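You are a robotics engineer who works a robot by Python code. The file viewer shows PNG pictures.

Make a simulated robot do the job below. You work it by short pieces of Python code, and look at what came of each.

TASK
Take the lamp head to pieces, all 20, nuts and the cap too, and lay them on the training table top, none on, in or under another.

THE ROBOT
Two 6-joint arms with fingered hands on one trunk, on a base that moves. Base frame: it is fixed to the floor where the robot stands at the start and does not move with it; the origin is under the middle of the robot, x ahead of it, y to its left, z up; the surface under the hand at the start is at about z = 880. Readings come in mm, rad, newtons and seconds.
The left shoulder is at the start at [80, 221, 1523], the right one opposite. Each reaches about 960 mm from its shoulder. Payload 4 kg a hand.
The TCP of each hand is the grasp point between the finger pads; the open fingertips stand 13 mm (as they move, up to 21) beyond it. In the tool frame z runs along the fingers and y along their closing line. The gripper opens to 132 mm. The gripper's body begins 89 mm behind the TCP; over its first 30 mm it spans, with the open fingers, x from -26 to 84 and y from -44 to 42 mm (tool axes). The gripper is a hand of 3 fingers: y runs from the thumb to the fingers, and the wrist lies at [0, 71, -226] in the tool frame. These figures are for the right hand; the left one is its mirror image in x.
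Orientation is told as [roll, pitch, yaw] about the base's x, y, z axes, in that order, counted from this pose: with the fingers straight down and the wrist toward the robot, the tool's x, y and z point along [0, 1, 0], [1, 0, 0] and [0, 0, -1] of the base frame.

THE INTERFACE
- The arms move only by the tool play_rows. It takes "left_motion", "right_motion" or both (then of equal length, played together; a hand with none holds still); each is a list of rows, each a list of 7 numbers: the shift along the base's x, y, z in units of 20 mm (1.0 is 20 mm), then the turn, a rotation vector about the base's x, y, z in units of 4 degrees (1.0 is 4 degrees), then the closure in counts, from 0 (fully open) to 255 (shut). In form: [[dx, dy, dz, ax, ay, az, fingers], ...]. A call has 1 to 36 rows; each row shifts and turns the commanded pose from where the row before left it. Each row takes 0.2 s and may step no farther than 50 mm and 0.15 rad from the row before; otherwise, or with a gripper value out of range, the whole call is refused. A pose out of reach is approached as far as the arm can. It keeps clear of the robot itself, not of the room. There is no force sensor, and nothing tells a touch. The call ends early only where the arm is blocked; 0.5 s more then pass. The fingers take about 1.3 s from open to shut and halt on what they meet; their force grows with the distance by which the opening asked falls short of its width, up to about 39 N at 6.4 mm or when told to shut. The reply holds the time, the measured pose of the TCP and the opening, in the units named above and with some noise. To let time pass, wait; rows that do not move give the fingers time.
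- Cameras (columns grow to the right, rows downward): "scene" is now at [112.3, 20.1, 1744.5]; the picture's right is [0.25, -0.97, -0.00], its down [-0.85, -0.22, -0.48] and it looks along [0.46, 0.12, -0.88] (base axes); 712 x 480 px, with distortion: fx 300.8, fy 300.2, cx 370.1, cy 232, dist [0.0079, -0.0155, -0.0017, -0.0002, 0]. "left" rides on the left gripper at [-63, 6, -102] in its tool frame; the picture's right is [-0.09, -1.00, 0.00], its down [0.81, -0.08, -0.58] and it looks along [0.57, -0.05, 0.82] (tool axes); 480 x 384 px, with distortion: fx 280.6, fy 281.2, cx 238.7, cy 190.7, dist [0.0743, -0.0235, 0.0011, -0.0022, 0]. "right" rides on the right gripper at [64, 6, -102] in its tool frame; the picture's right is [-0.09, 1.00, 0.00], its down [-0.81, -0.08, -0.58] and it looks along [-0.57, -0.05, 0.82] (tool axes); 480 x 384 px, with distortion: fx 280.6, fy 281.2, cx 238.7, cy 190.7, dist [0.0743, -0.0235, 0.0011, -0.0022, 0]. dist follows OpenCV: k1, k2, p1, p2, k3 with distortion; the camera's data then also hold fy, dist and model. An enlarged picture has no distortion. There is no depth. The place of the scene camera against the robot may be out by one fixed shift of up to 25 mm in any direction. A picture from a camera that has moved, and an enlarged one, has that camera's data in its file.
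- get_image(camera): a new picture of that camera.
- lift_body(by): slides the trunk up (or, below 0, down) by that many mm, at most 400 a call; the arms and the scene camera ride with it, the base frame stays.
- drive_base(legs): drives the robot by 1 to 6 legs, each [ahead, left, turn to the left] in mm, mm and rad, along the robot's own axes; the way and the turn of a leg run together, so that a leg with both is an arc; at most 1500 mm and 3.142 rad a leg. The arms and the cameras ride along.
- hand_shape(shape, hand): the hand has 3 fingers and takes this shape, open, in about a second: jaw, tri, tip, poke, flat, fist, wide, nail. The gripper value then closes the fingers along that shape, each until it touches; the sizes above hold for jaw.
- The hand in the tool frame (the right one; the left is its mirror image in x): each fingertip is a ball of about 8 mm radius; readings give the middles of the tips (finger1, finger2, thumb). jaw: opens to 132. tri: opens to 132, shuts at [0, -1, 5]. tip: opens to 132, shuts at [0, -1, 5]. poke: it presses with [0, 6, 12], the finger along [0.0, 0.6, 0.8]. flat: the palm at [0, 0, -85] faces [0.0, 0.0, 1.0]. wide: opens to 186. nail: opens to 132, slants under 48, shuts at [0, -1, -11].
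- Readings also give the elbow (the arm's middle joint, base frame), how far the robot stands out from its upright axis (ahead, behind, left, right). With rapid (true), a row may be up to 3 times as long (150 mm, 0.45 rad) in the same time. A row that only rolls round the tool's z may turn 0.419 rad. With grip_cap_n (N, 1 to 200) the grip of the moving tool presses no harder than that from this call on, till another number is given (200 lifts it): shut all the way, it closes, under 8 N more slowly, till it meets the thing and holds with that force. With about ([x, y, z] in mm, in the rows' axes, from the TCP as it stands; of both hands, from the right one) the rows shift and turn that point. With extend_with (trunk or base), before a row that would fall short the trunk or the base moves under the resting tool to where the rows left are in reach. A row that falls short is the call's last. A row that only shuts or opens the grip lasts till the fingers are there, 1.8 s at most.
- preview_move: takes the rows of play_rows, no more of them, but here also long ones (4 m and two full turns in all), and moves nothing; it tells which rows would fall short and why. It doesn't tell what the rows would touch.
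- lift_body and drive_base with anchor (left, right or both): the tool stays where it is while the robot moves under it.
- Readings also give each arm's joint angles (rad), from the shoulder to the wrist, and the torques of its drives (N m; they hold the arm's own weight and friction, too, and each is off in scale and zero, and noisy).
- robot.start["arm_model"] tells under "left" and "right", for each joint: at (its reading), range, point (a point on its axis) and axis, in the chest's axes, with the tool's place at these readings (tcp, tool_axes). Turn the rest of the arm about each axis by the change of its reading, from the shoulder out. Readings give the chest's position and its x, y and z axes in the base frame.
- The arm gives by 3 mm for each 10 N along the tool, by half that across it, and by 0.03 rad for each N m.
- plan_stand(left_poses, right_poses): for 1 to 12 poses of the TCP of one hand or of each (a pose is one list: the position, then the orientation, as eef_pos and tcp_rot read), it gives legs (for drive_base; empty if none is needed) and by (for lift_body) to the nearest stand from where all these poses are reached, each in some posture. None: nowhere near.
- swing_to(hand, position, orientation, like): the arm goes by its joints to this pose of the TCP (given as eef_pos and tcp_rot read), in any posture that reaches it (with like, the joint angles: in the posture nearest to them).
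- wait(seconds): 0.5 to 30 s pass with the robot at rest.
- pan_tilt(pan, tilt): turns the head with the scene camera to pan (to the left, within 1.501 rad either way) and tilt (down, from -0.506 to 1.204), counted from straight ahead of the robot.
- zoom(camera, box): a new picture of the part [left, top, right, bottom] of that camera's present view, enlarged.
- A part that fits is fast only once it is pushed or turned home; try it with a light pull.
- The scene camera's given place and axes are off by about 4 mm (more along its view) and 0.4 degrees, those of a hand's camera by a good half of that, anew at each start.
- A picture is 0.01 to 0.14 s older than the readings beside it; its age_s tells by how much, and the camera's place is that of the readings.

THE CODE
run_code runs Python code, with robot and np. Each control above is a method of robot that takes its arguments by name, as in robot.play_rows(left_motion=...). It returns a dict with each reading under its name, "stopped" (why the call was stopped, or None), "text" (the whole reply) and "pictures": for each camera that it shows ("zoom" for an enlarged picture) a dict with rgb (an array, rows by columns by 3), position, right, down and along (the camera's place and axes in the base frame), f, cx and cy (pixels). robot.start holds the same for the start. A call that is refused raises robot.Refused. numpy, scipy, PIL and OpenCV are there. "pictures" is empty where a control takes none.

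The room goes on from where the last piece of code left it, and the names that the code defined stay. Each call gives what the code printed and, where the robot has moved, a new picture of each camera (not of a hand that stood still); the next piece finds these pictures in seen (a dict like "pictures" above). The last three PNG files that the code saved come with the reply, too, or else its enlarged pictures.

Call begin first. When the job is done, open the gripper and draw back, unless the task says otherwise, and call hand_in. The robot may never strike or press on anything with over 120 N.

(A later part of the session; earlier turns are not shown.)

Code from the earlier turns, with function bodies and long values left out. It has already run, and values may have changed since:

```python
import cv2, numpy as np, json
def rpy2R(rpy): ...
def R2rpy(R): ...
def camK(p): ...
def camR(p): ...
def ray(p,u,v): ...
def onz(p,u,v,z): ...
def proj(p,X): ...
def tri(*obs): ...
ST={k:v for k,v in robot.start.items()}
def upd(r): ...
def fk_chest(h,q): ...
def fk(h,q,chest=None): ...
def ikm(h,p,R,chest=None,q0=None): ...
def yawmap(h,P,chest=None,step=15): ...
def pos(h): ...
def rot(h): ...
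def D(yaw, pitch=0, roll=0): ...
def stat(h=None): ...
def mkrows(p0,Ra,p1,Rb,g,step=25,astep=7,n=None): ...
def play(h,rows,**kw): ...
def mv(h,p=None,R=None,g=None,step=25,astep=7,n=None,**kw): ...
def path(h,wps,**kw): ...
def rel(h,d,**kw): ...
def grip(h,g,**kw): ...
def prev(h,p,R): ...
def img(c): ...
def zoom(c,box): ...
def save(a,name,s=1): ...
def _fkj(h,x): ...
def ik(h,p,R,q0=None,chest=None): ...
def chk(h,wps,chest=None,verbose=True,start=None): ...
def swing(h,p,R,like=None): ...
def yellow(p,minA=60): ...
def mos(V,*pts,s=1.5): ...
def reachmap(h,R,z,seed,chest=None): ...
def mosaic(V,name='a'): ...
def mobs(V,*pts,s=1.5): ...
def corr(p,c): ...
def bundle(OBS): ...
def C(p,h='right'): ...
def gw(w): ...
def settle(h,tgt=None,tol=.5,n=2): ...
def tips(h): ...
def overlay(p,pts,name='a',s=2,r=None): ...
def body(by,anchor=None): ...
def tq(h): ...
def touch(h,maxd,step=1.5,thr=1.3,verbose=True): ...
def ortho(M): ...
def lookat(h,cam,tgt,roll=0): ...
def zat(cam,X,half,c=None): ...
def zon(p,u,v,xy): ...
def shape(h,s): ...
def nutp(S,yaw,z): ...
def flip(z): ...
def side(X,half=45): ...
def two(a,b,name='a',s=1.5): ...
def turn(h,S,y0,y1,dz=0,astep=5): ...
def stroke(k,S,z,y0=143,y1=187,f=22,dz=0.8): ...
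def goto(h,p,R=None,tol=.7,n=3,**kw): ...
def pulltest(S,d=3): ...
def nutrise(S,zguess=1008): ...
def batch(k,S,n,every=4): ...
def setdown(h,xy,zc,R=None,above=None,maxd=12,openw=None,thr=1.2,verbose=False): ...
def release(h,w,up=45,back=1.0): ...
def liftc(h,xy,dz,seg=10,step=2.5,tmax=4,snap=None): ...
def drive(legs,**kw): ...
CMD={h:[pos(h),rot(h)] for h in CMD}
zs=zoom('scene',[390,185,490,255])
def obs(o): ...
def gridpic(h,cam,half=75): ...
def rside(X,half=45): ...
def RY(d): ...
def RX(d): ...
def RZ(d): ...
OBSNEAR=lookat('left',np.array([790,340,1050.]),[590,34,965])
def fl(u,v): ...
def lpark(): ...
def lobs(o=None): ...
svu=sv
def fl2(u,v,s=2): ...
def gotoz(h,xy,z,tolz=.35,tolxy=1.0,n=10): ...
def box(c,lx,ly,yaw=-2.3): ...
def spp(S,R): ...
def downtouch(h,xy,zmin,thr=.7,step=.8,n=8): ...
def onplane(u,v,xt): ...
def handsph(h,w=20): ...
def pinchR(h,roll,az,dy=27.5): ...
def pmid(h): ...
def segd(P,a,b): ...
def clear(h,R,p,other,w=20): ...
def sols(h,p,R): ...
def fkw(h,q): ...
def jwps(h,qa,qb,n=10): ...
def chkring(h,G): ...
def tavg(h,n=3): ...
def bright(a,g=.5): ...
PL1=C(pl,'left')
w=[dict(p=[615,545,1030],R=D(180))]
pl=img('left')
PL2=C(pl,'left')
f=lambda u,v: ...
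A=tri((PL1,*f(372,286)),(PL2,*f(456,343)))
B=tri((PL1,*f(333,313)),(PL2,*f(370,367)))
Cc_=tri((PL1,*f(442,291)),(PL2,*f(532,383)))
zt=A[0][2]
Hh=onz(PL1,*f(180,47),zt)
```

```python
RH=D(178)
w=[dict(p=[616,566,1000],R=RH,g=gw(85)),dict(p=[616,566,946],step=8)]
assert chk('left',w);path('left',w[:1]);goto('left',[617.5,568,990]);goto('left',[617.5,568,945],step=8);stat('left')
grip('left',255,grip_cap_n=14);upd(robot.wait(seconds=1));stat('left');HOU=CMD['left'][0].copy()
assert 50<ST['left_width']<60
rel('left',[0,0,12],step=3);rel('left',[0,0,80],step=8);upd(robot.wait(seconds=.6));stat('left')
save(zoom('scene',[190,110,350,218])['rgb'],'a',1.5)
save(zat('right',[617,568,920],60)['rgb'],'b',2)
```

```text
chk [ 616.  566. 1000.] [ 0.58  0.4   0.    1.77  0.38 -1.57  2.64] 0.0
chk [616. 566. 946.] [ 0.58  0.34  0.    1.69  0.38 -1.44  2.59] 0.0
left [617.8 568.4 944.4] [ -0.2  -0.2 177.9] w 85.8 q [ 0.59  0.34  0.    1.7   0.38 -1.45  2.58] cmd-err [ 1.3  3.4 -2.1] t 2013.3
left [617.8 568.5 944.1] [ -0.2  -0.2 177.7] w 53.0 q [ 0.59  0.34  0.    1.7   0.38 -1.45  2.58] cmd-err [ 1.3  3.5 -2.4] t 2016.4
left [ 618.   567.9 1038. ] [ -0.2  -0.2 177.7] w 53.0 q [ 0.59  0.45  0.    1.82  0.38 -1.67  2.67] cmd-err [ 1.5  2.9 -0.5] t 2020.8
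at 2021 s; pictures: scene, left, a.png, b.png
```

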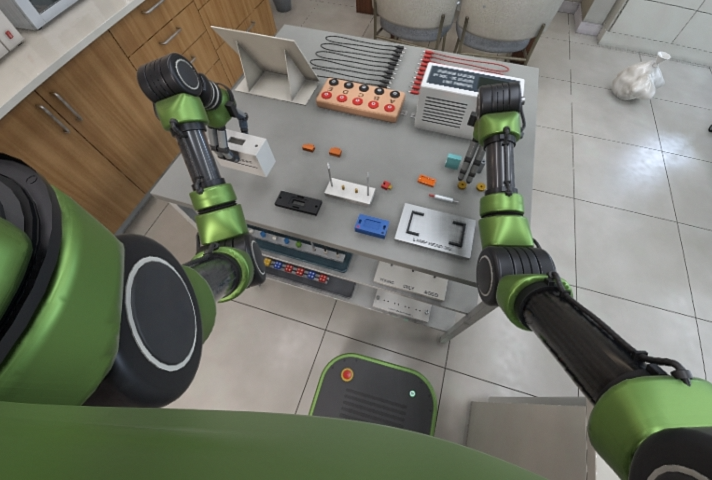

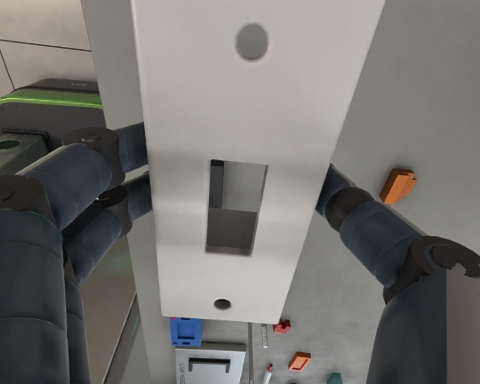

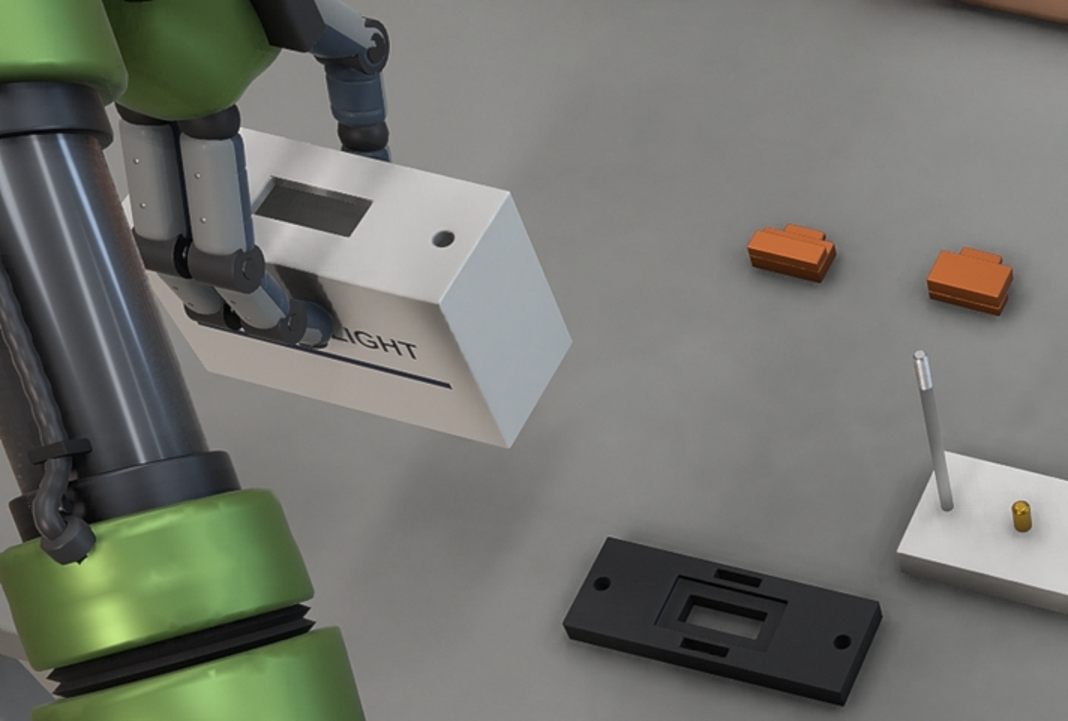

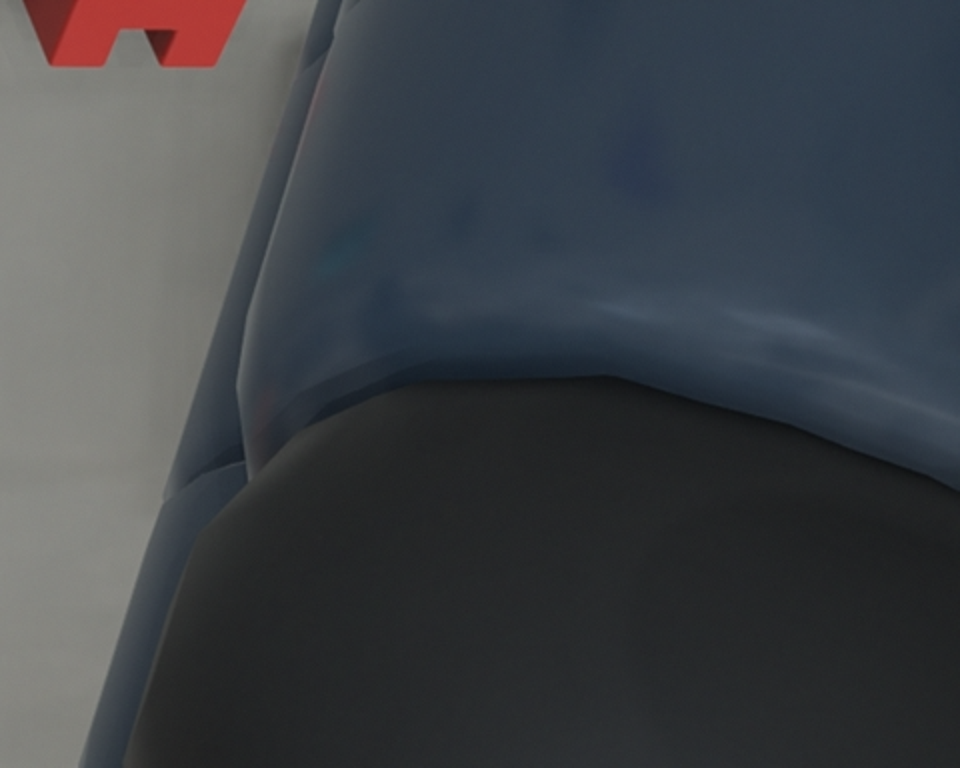

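```python
pr,Rr=lookat('right',np.array([720,100,1090.]),[660,540,1050]);print(pr,np.degrees(R2rpy(Rr)))
wr=[dict(p=[780,-20,1050]),dict(p=pr,R=Rr)]
RT=RX(-70)@RH
wl=[dict(p=[640,600,1065],step=10),dict(p=[660,600,1065],R=RT,astep=3)]
print(chk('right',wr),chk('left',wl))
S=handsph('right',132);Pp=S[:,:3]@Rr.T+pr;print((Pp[:,2]-S[:,3]).min(),Pp[:,0].max())
```

```text
[ 704.21  218.31 1072.97] [ -49.54    4.12 -168.92]
chk [ 780.  -20. 1050.] [-0.23  0.71  0.    1.4  -0.25 -1.45 -2.8 ] 0.0
chk [ 704.21  218.31 1072.97] [-0.32  0.54  0.    1.51  0.59 -1.09 -2.71] 0.0
chk [ 640.  600. 1065.] [ 0.61  0.57  0.    1.69  0.4  -1.67  2.66] 0.0
chk [ 660.  600. 1065.] [ 0.85  1.04  0.    0.37  1.31 -1.65  2.69] 0.024
True False
1048.3725584182991 792.0232847445179
at 2021 s; pictures: none, as the robot has not moved
```

```python
pr,Rr=lookat('right',np.array([680,100,1080.]),[620,500,1060])
wr=[dict(p=[780,-20,1050]),dict(p=pr,R=Rr)]
RT=RX(-72)@RH
wl=[dict(p=[620,565,1060],step=10),dict(p=[620,555,1060],R=RT,astep=3)]
assert chk('right',wr) and chk('left',wl)
path('right',wr);path('left',wl);upd(robot.wait(seconds=.6));stat('left')
save(bright(rside([620,510,1050],70)['rgb'],.7),'a',2)
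```

```text
chk [ 780.  -20. 1050.] [-0.23  0.71  0.    1.4  -0.25 -1.45 -2.8 ] 0.0
chk [ 662.54  218.67 1067.81] [-0.34  0.43  0.    1.65  0.61 -1.1  -2.68] 0.0
chk [ 620.  565. 1060.] [ 0.58  0.49  0.    1.83  0.38 -1.7   2.7 ] 0.0
chk [ 620.  555. 1060.] [ 0.86  0.72  0.    0.93  1.36 -1.72  2.96] 0.0
left [ 621.4  558.2 1058.9] [ 72.    1.6 179.2] w 52.7 q [ 0.86  0.73  0.    0.93  1.36 -1.73  2.96] cmd-err [ 1.4  3.2 -1.1] t 2030.8
at 2031 s; pictures: scene, right, left, a.png
```

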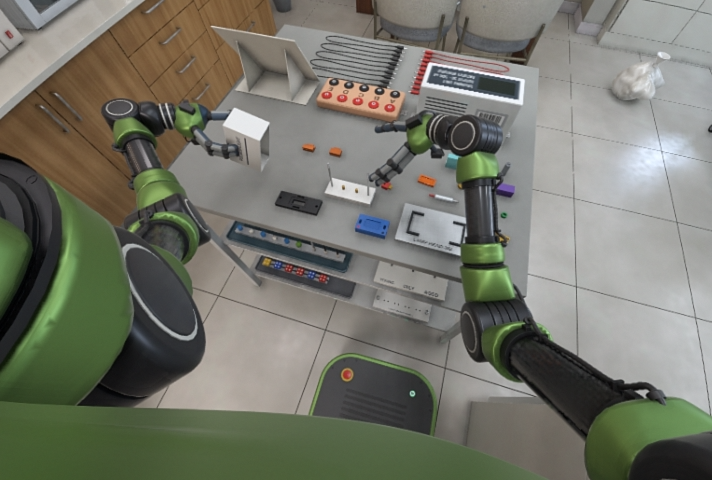

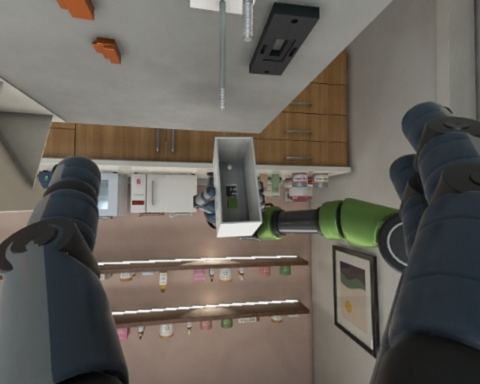

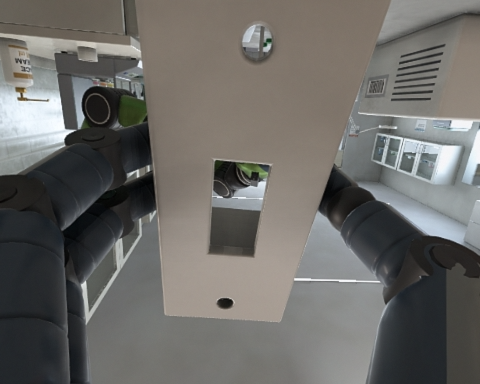

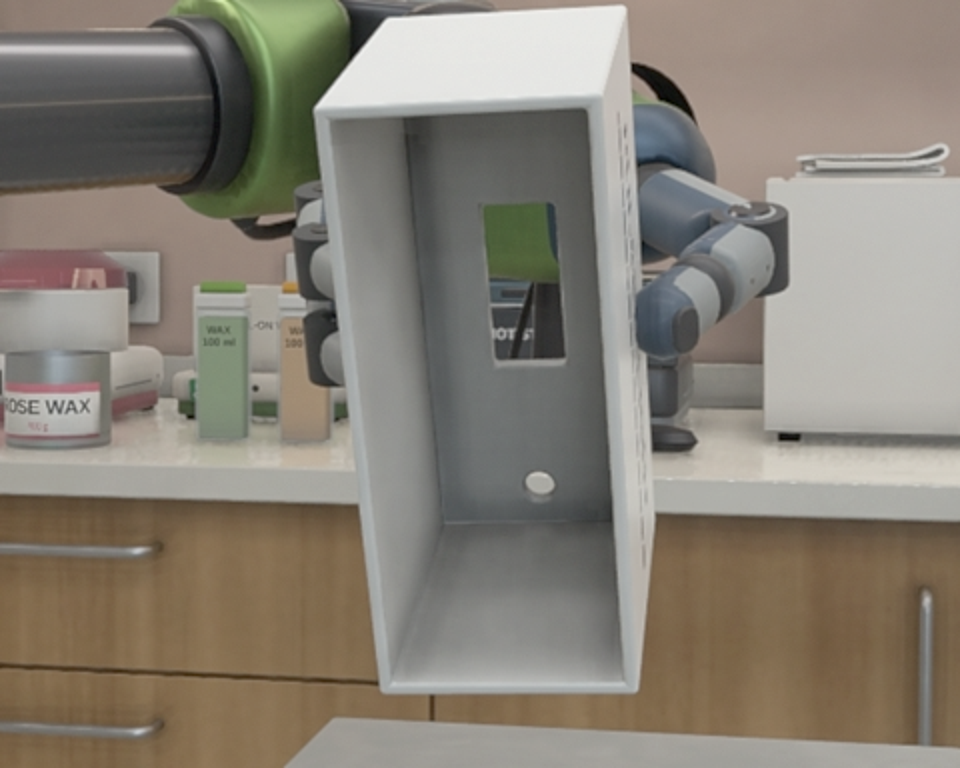

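```python
wl=[dict(p=[620,565,1060],R=RH,astep=3)]
assert chk('left',wl);path('left',wl)
setdown('left',[620,590],HOU[2]-1.5,thr=1.5,maxd=12);stat('left')
release('left',85,up=80,back=.5);upd(robot.wait(seconds=.5))
```

```text
chk [ 620.  565. 1060.] [ 0.57  0.49  0.    1.82  0.38 -1.7   2.7 ] 0.0
setdown True 17.35 [(948.5, 948.4, 17.29), (947.0, 946.4, 16.27), (945.5, 946.1, 16.08), (944.0, 945.8, 14.95)]
left [620.3 592.  945.8] [  0.    0.  178.2] w 52.8 q [ 0.63  0.38  0.    1.63  0.41 -1.43  2.55] cmd-err [0.3 2.  1.8] t 2043.8
at 2049 s; pictures: scene, left
```

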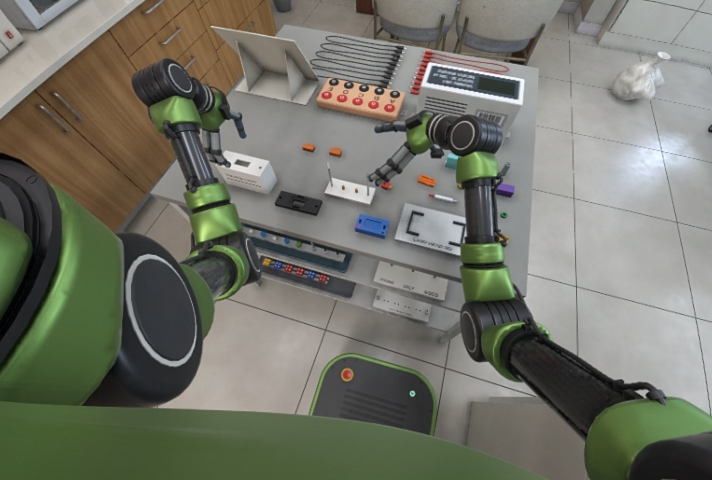

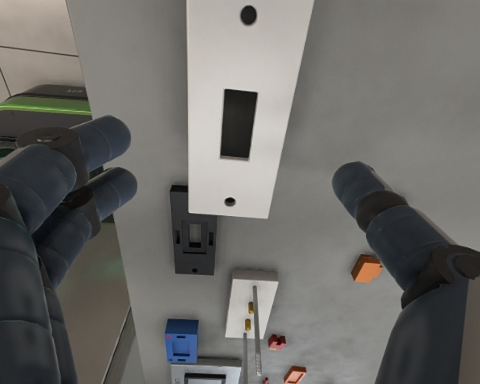

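```python
w=[dict(p=[620,160,1060],R=D(178)),dict(p=[558,190,1045]),dict(p=[556,190,945],g=gw(70),step=15)]
assert chk('right',w);path('right',w);upd(robot.wait(seconds=.6))
save(bright(zat('right',[556,205,903],90)['rgb'],.8),'a',2)
for yaw in(178,170,0,-10):
  for pit in(0,10): print(yaw,pit,sols('right',[770,-140,905],D(yaw,pit)))
```

```text
chk [ 620.  160. 1060.] [-0.63  0.54  0.    1.74 -0.41 -1.69 -2.65] 0.0
chk [ 558.  190. 1045.] [-0.76  0.45  0.    1.84 -0.48 -1.74 -2.57] 0.0
chk [556. 190. 945.] [-0.76  0.33  0.    1.71 -0.48 -1.51 -2.45] 0.0
178 0 []
178 10 []
170 0 [array([-0.02,  0.52,  0.  ,  1.28, -0.14, -1.12, -2.93])]
170 10 [array([-0.03,  0.41,  0.  ,  1.42, -0.19, -0.97, -2.9 ])]
0 0 []
0 10 []
-10 0 []
-10 10 []
at 2054 s; pictures: scene, right, a.png
```

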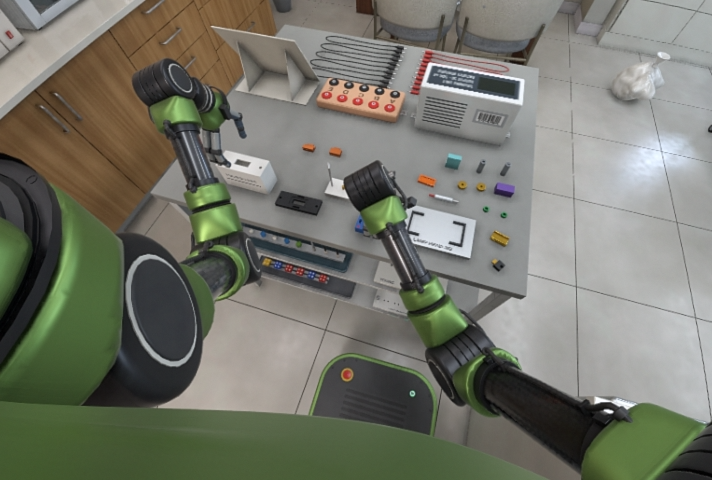

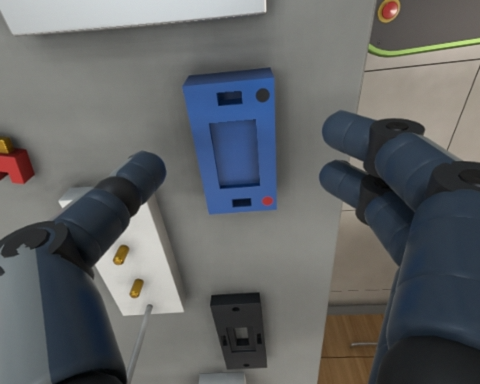

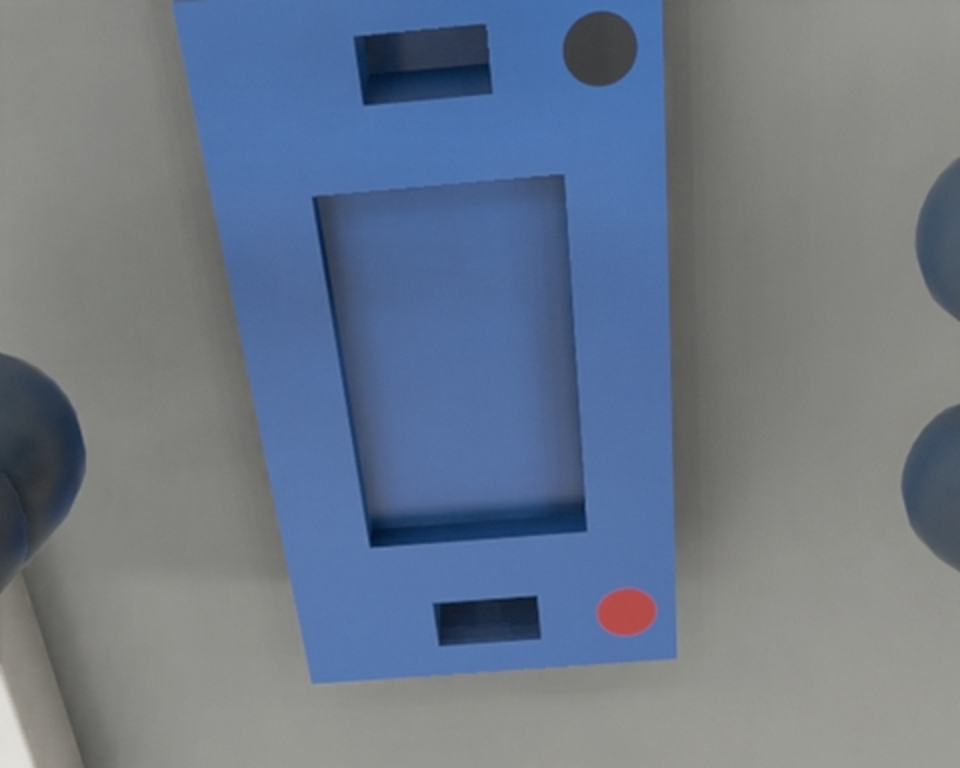

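```python
w=[dict(p=[560,150,1040],step=15),dict(p=[680,-40,1010],R=D(172)),dict(p=[740,-150,985],R=D(168,8),g=0)]
assert chk('right',w);path('right',w);upd(robot.wait(seconds=.6))
Z1=C(zat('right',[790,-125,900],110),'right')
mv('right',[775,-120,975],D(170,8));upd(robot.wait(seconds=.6))
Z2=C(zat('right',[790,-125,900],110),'right')
save(Z1['rgb'],'a',2);save(Z2['rgb'],'b',2)
```

```text
chk [ 560.  150. 1040.] [-0.69  0.39  0.    1.92 -0.45 -1.74 -2.62] 0.0
chk [ 680.  -40. 1010.] [-0.23  0.41  0.    1.79 -0.23 -1.54 -2.85] 0.0
chk [ 740. -150.  985.] [-0.02  0.41  0.    1.66 -0.17 -1.26 -2.93] 0.0
at 2061 s; pictures: scene, right, a.png, b.png
```

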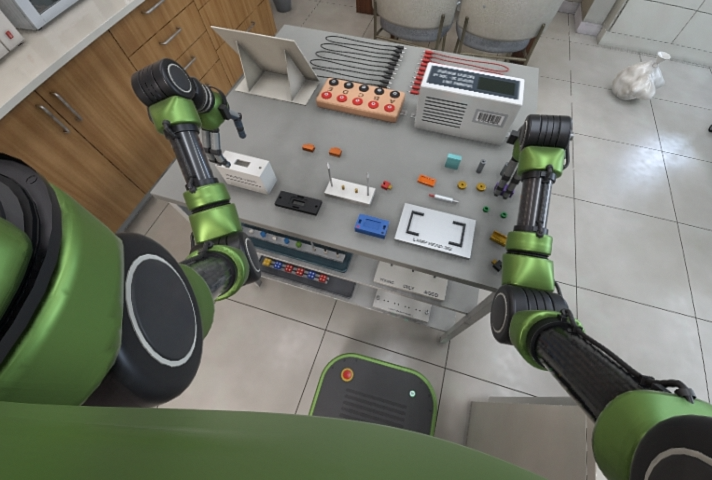

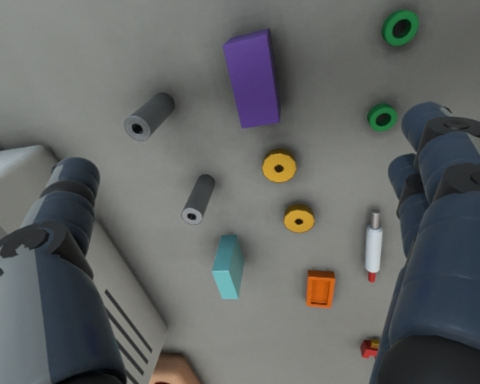

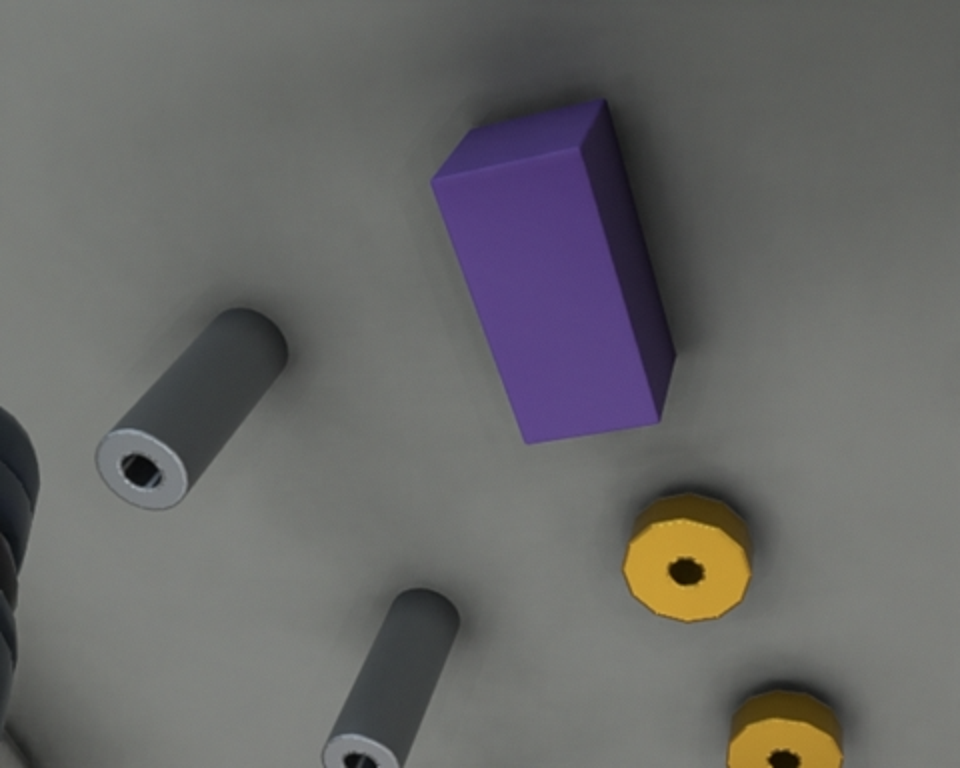

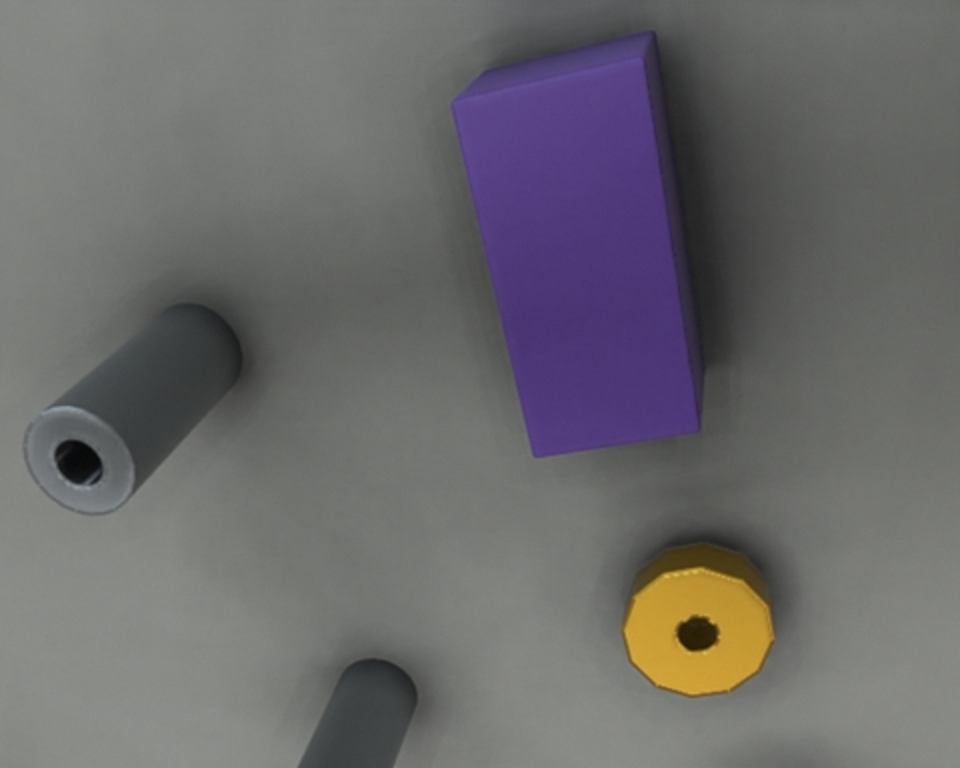

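```python
for a,b in[((432,182),(453,103)),((580,146),(642,56)),((660,423),(700,432)),((526,444),(535,458)),((606,99),(655,31)),((142,469),(79,461)),((686,571),(698,634))]:
    print(tri((Z1,*f(*a)),(Z2,*f(*b))))
```

```text
(array([ 782.44, -161.91,  902.6 ]), [0.2, 0.2])
(array([ 757.67, -161.2 ,  901.94]), [0.1, 0.1])
(array([ 759.71, -110.88,  901.44]), [0.0, 0.0])
(array([ 785.06, -111.69,  901.06]), [0.0, 0.0])
(array([ 757.5 , -161.05,  878.21]), [0.1, 0.1])
(array([ 845.02, -132.5 ,  921.45]), [0.3, 0.3])
(array([768.23, -68.96, 888.61]), [0.2, 0.2])
at 2061 s; pictures: none, as the robot has not moved
```

```python
RC=D(172,0)
w=[dict(p=[774,-134,950],R=RC,g=gw(42)),dict(p=[774,-134,900])]
assert chk('right',w);grip('right',gw(42));path('right',w[:1]);goto('right',[771.2,-136.4,925],step=8);goto('right',[771.2,-136.4,899.5],step=5);stat('right')
grip('right',255,grip_cap_n=8);upd(robot.wait(seconds=1));stat('right');CAPP=CMD['right'][0].copy();print(tq('right'))
assert 18<ST['right_width']<28
rel('right',[0,0,10],step=3);rel('right',[0,0,60],step=10);upd(robot.wait(seconds=.5));stat('right')
pl_,Rl_=lookat('left',np.array([740,400,1090.]),[720,50,1030])
wr=[dict(p=[720,-20,1020],step=15),dict(p=[720,70,1030],R=RX(70)@D(178),astep=4)]
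wl=[dict(p=[660,560,1080]),dict(p=pl_,R=Rl_)]
print(pl_,chk('right',wr),chk('left',wl))
```

```text
chk [ 774. -134.  950.] [-0.03  0.56  0.    1.35 -0.11 -1.22 -2.98] 0.0
chk [ 774. -134.  900.] [-0.03  0.53  0.    1.25 -0.12 -1.09 -2.96] 0.0
right [ 770.9 -137.2  900.3] [ -0.3  -0.3 172.2] w 43.0 q [-0.02  0.51  0.    1.29 -0.1  -1.12 -2.97] cmd-err [-3.  -3.7 -1.5] t 2074.4
right [ 771.  -136.7  900.5] [ -0.3  -0.3 172.1] w 22.7 q [-0.02  0.51  0.    1.29 -0.1  -1.12 -2.97] cmd-err [-2.9 -3.2 -1.3] t 2077.1
[ 0.08 23.26 -2.6   7.14  0.16  0.74 -0.05]
right [ 770.9 -136.5  970.2] [ -0.3  -0.3 172.1] w 22.7 q [-0.02  0.55  0.    1.43 -0.1  -1.29 -2.99] cmd-err [-3.  -3.  -1.6] t 2080.4
chk [ 720.  -20. 1020.] [-0.25  0.52  0.    1.63 -0.24 -1.49 -2.82] 0.0
chk [ 720.   70. 1030.] [ 0.    0.37  0.    1.46  1.02 -0.99 -2.81] 0.0
chk [ 660.  560. 1080.] [ 0.53  0.59  0.    1.72  0.35 -1.68  2.73] 0.0
chk [ 733.76  283.25 1062.82] [ 0.27  0.56  0.    1.48  0.88 -1.42  3.18] 0.178
[ 733.76  283.25 1062.82] True False
at 2080 s; pictures: scene, right
```

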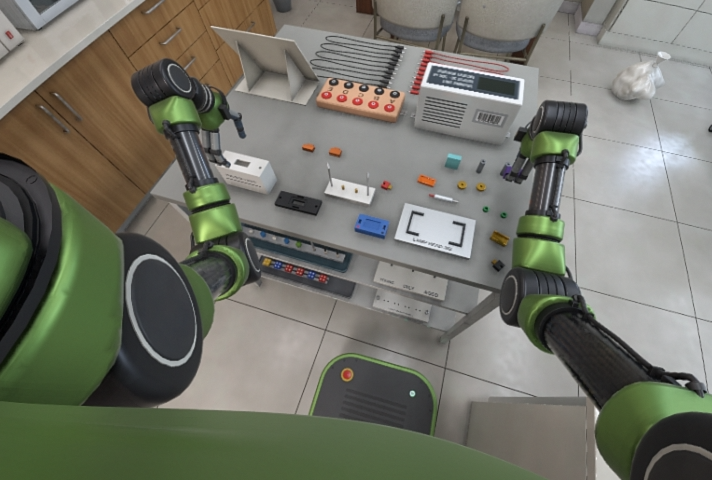

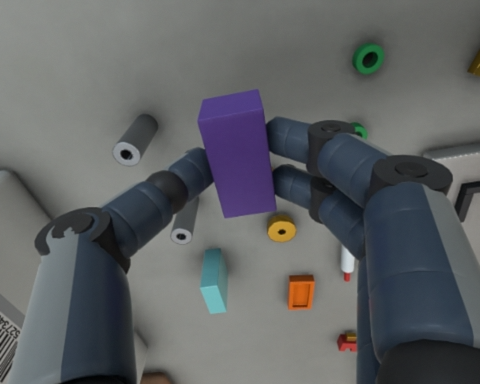

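```python
wl=[dict(p=[660,560,1080]),dict(p=OBSNEAR[0]+[10,20,55],R=OBSNEAR[1])]
wr=[dict(p=[720,-20,1030],step=15),dict(p=[700,80,1060],R=RZ(-12)@RX(85)@D(178),astep=4)]
assert chk('left',wl) and chk('right',wr)
path('left',wl);path('right',wr);upd(robot.wait(seconds=.6));stat('right')
save(bright(side(pos('right')+[0,10,0],45)['rgb'],.65),'a',2)
```

```text
chk [ 660.  560. 1080.] [ 0.53  0.59  0.    1.72  0.35 -1.68  2.73] 0.0
chk [ 737.38  263.41 1070.98] [ 0.21  0.81  0.    1.07  1.01 -1.67  2.78] 0.0
chk [ 720.  -20. 1030.] [-0.25  0.54  0.    1.64 -0.24 -1.52 -2.83] 0.0
chk [ 700.   80. 1060.] [-0.03  0.18  0.    1.64  1.12 -0.71 -2.66] 0.0
right [ 696.8   75.1 1058.5] [-85.2  -1.8 168. ] w 22.2 q [-0.02  0.16  0.    1.67  1.13 -0.72 -2.67] cmd-err [-3.2 -4.9 -1.5] t 2092.4
at 2092 s; pictures: scene, right, left, a.png
```

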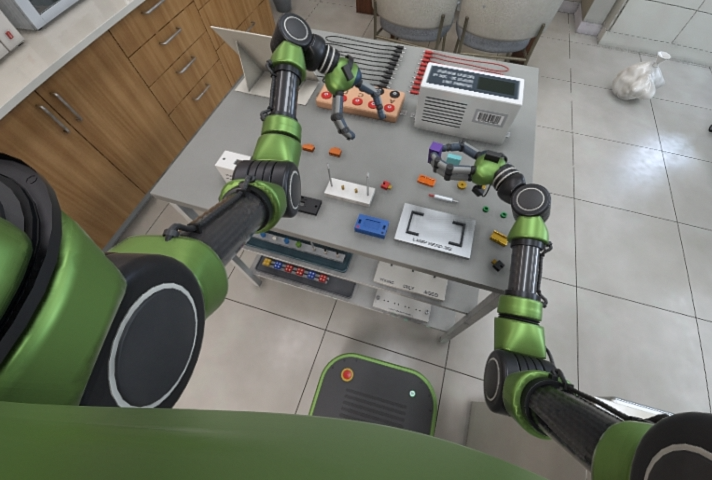

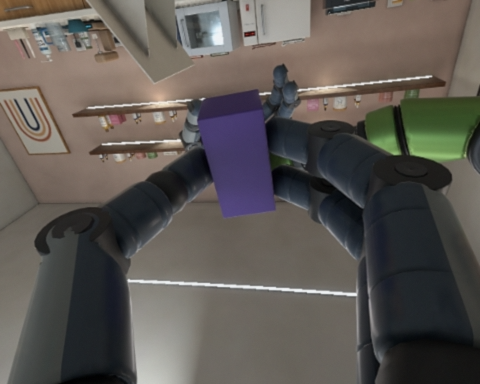

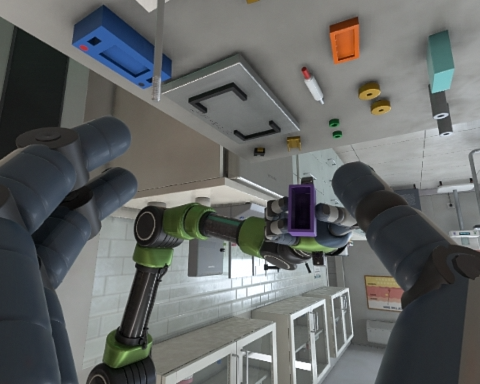

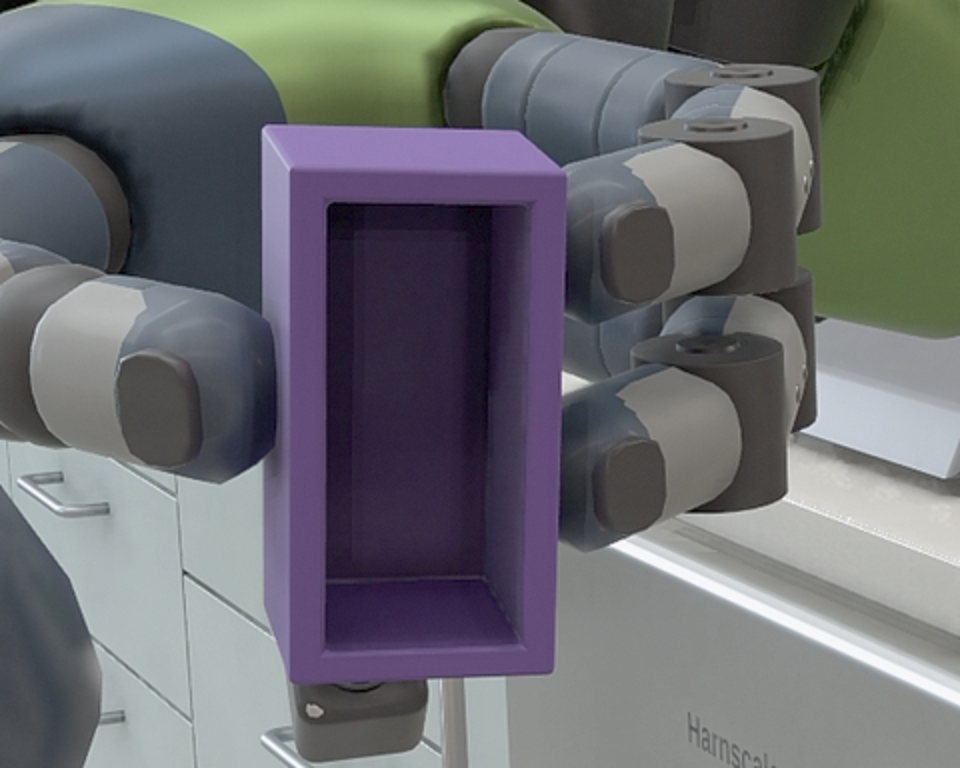

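```python
wr=[dict(p=[720,-20,1030],R=RC,astep=4),dict(p=[774,-134,975],step=20)]
assert chk('right',wr,verbose=False);path('right',wr)
setdown('right',CAPP[:2]+[0,-4],CAPP[2],thr=1.3);stat('right')
release('right',42,up=90,back=.5)
found=[];ids=set()
def scan(k,v,d=0):
    if isinstance(v,dict) and 'rgb' in v:
        if id(v['rgb']) not in ids: ids.add(id(v['rgb']));found.append((k,v['rgb']))
    elif isinstance(v,np.ndarray) and v.ndim==3 and v.dtype==np.uint8 and v.shape[2]==3:
        if id(v) not in ids: ids.add(id(v));found.append((k,v))
    elif d<2 and isinstance(v,(list,tuple)) and len(v)<60:
        for i,x in enumerate(v): scan(f'{k}{i}',x,d+1)
    elif d<2 and isinstance(v,dict) and len(v)<60:
        for i,x in v.items(): scan(f'{k}.{i}',x,d+1)
for k,v in list(globals().items()):
    if k not in('found','seen','PIC','ST','V','k','v') and not k.startswith('__'): scan(k,v)
print([k for k,_ in found])
tiles=[]
for k,a in found:
    t=cv2.resize(np.ascontiguousarray(a),(400,320),interpolation=cv2.INTER_AREA);cv2.putText(t,k,(5,20),0,.7,(255,0,0),2);tiles.append(t)
for j,nm in enumerate('abc'):
    tt=tiles[j*16:(j+1)*16]
    if tt:
        tt+=[np.zeros_like(tt[0])]*(-len(tt)%4);save(np.vstack([np.hstack(tt[i:i+4]) for i in range(0,len(tt),4)]),nm)
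```

```text
setdown True 22.51 [(905.3, 903.2, 22.96), (903.8, 903.4, 22.88), (902.3, 899.3, 22.72), (900.8, 901.3, 20.82)]
right [ 770.3 -140.5  901.3] [ -0.2   0.1 172.1] w 22.5 q [-0.02  0.51  0.    1.3  -0.1  -1.11 -2.98] cmd-err [-3.6 -3.   0.5] t 2105.9
['z1', 'z', 'p', 'P', 't', 'W', 'V20', 'V21', 'V22', 'V23', 'L0', 'L1', 'L2', 'd', 'V30', 'V31', 'V32', 'za', 'zb', 'Z0', 'zz', 'VC0', 'VC1', 'VC2', 'zs', 'sv', 'svc', 'cc', 'svu', 'HP', 'pl', 'PL1', 'Z1', 'Z2']
at 2110 s; pictures: scene, right, a.png, b.png, c.png
```

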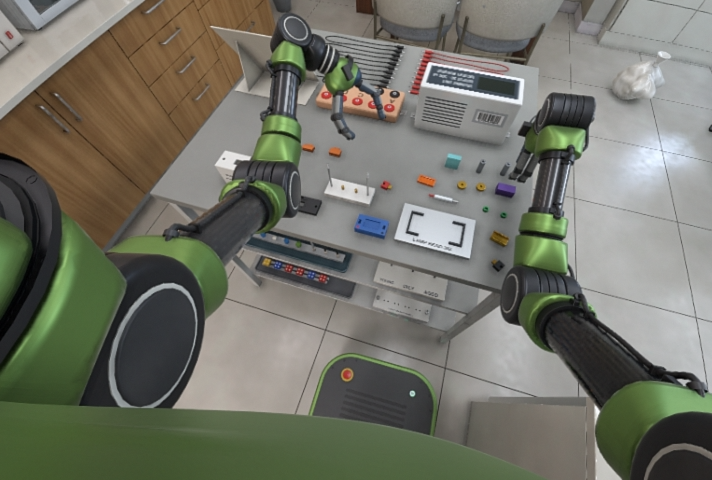

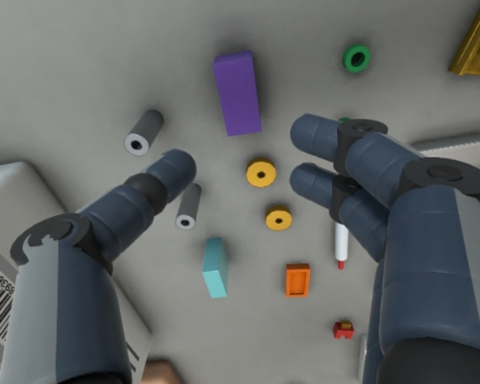

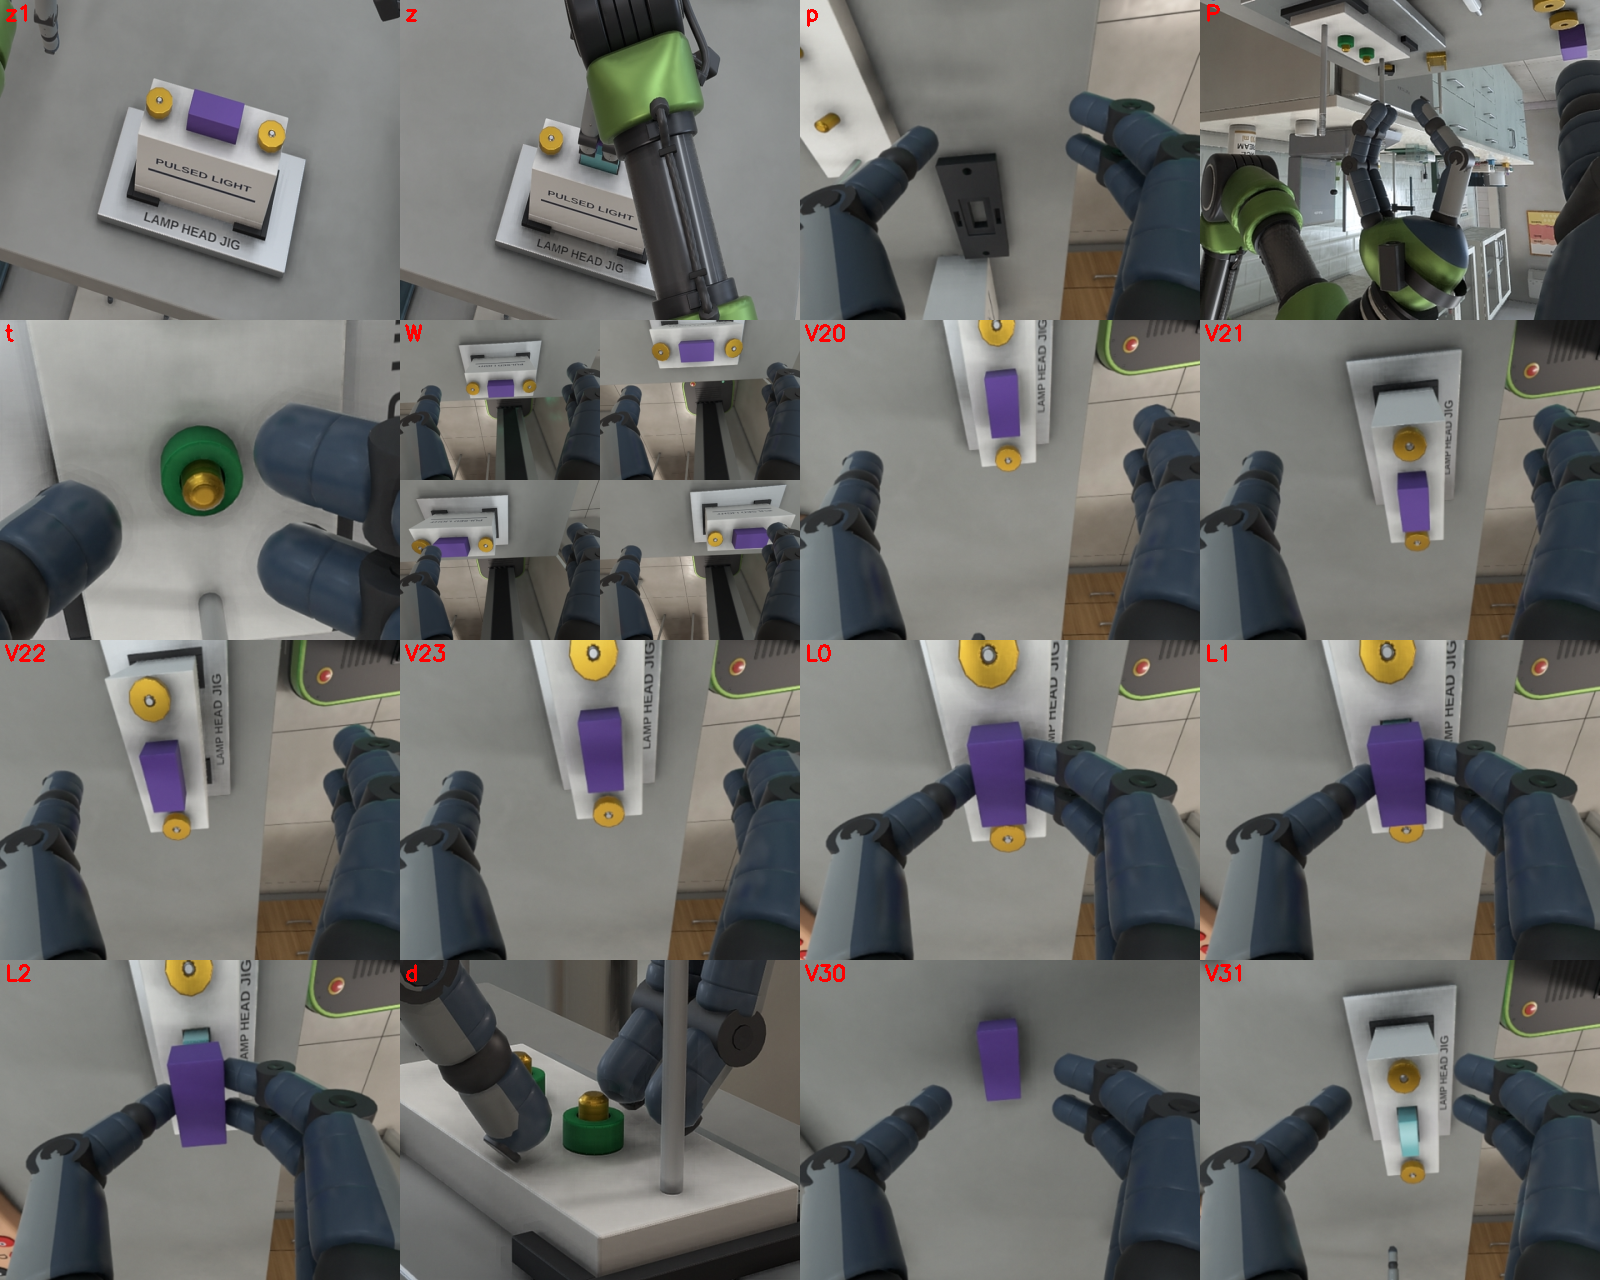

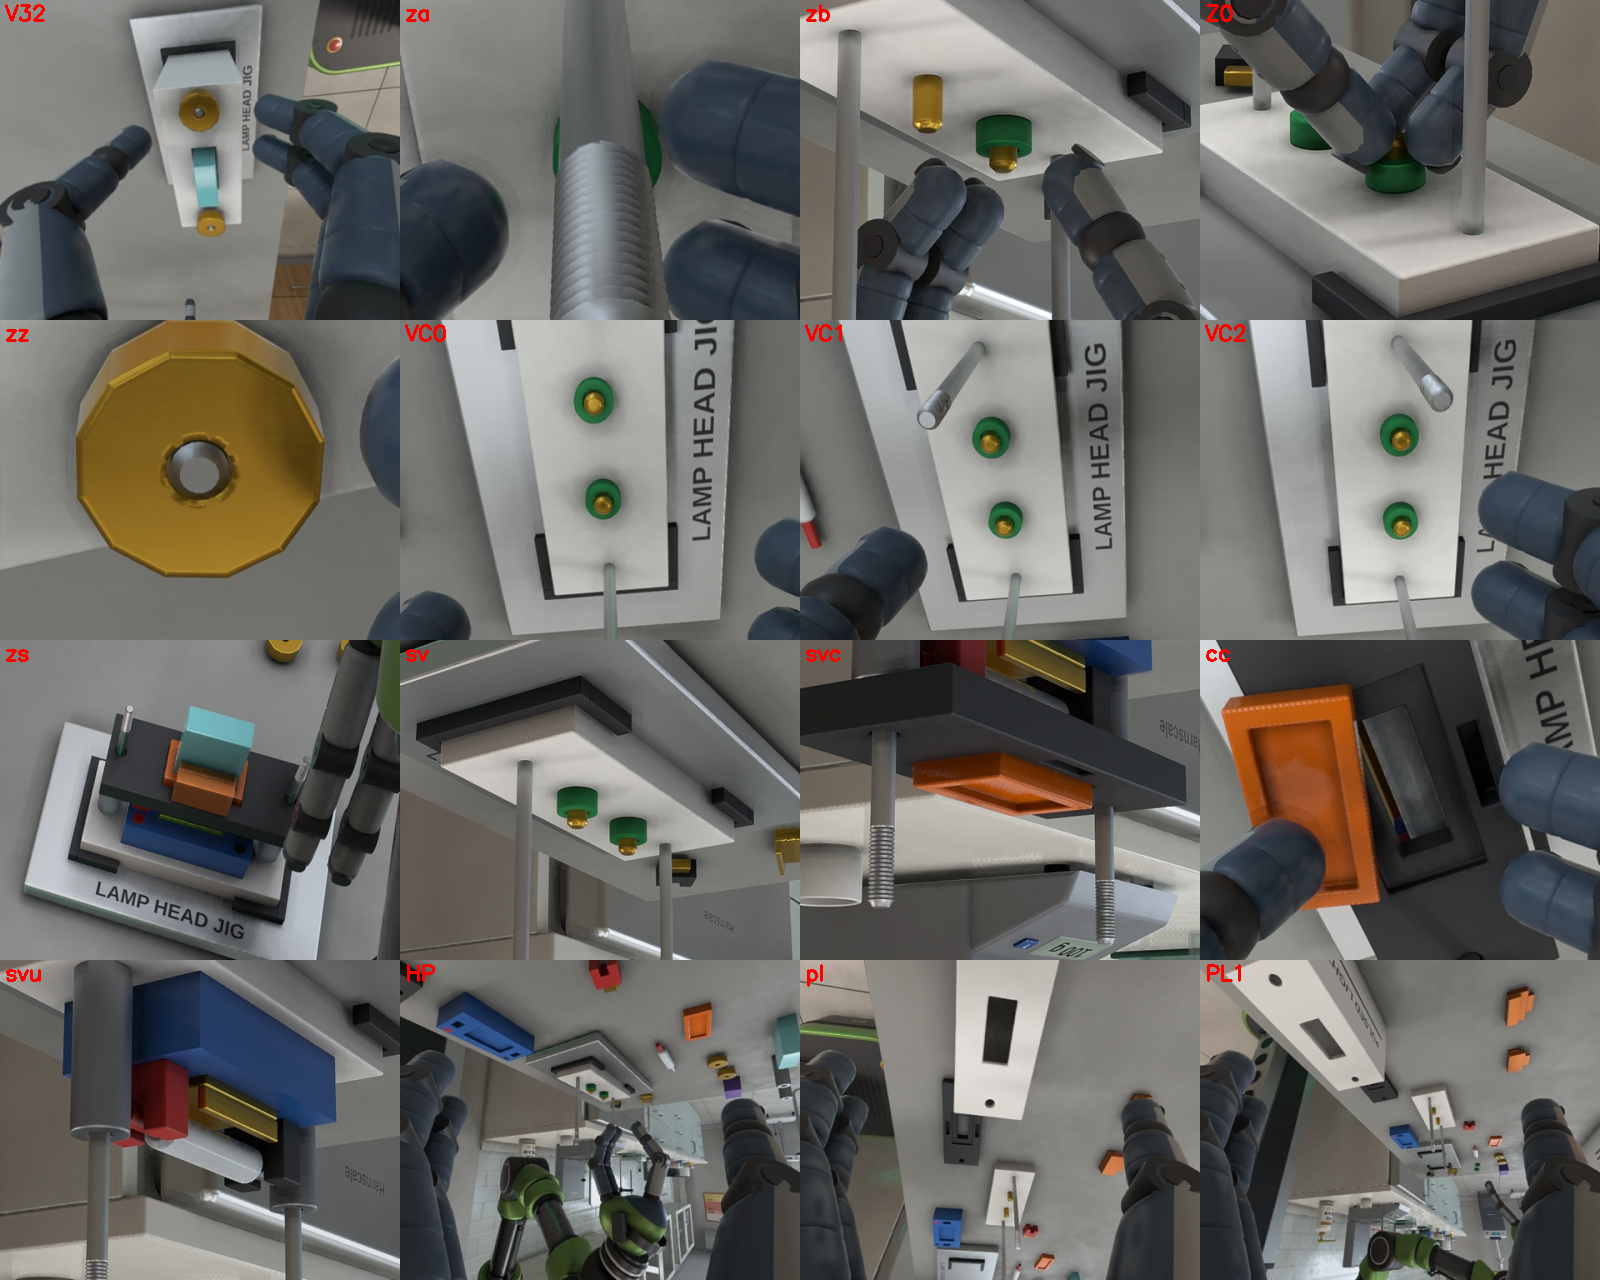

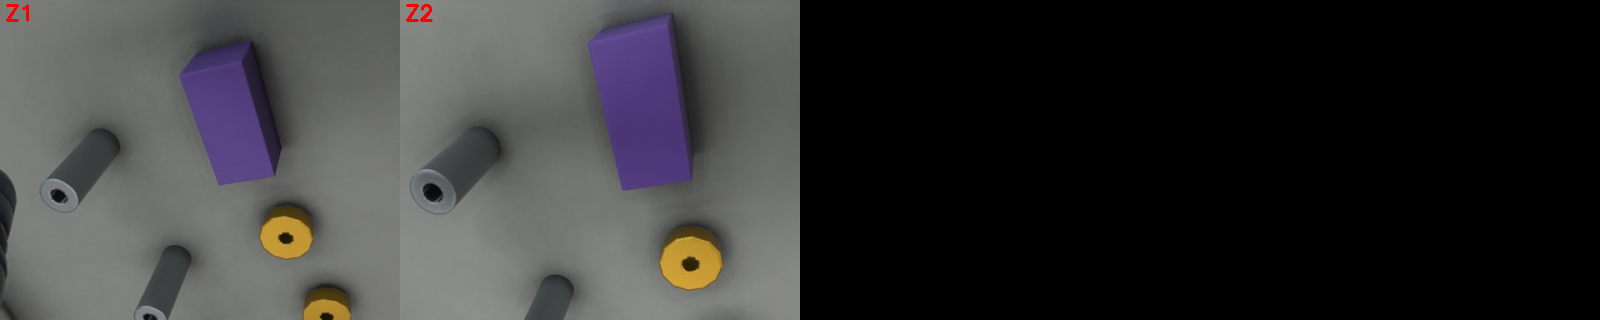

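```python
save(zs['rgb'],'a',1.6);save(bright(svu['rgb'][::-1,::-1],.75),'b',2)
w=[dict(p=[720,-60,980],R=D(175)),dict(p=[703,-25,925],R=RX(25)@D(175),g=gw(60),step=15)]
assert chk('right',w);path('right',w);upd(robot.wait(seconds=.6))
save(bright(zat('right',[703,0,886],40)['rgb'],.8),'c',2)
```

```text
chk [720. -60. 980.] [-0.17  0.46  0.    1.61 -0.16 -1.39 -2.92] 0.0
chk [703. -25. 925.] [-0.05  0.34  0.    1.58  0.26 -1.19 -2.85] 0.0
at 2113 s; pictures: scene, right, a.png, b.png, c.png
```

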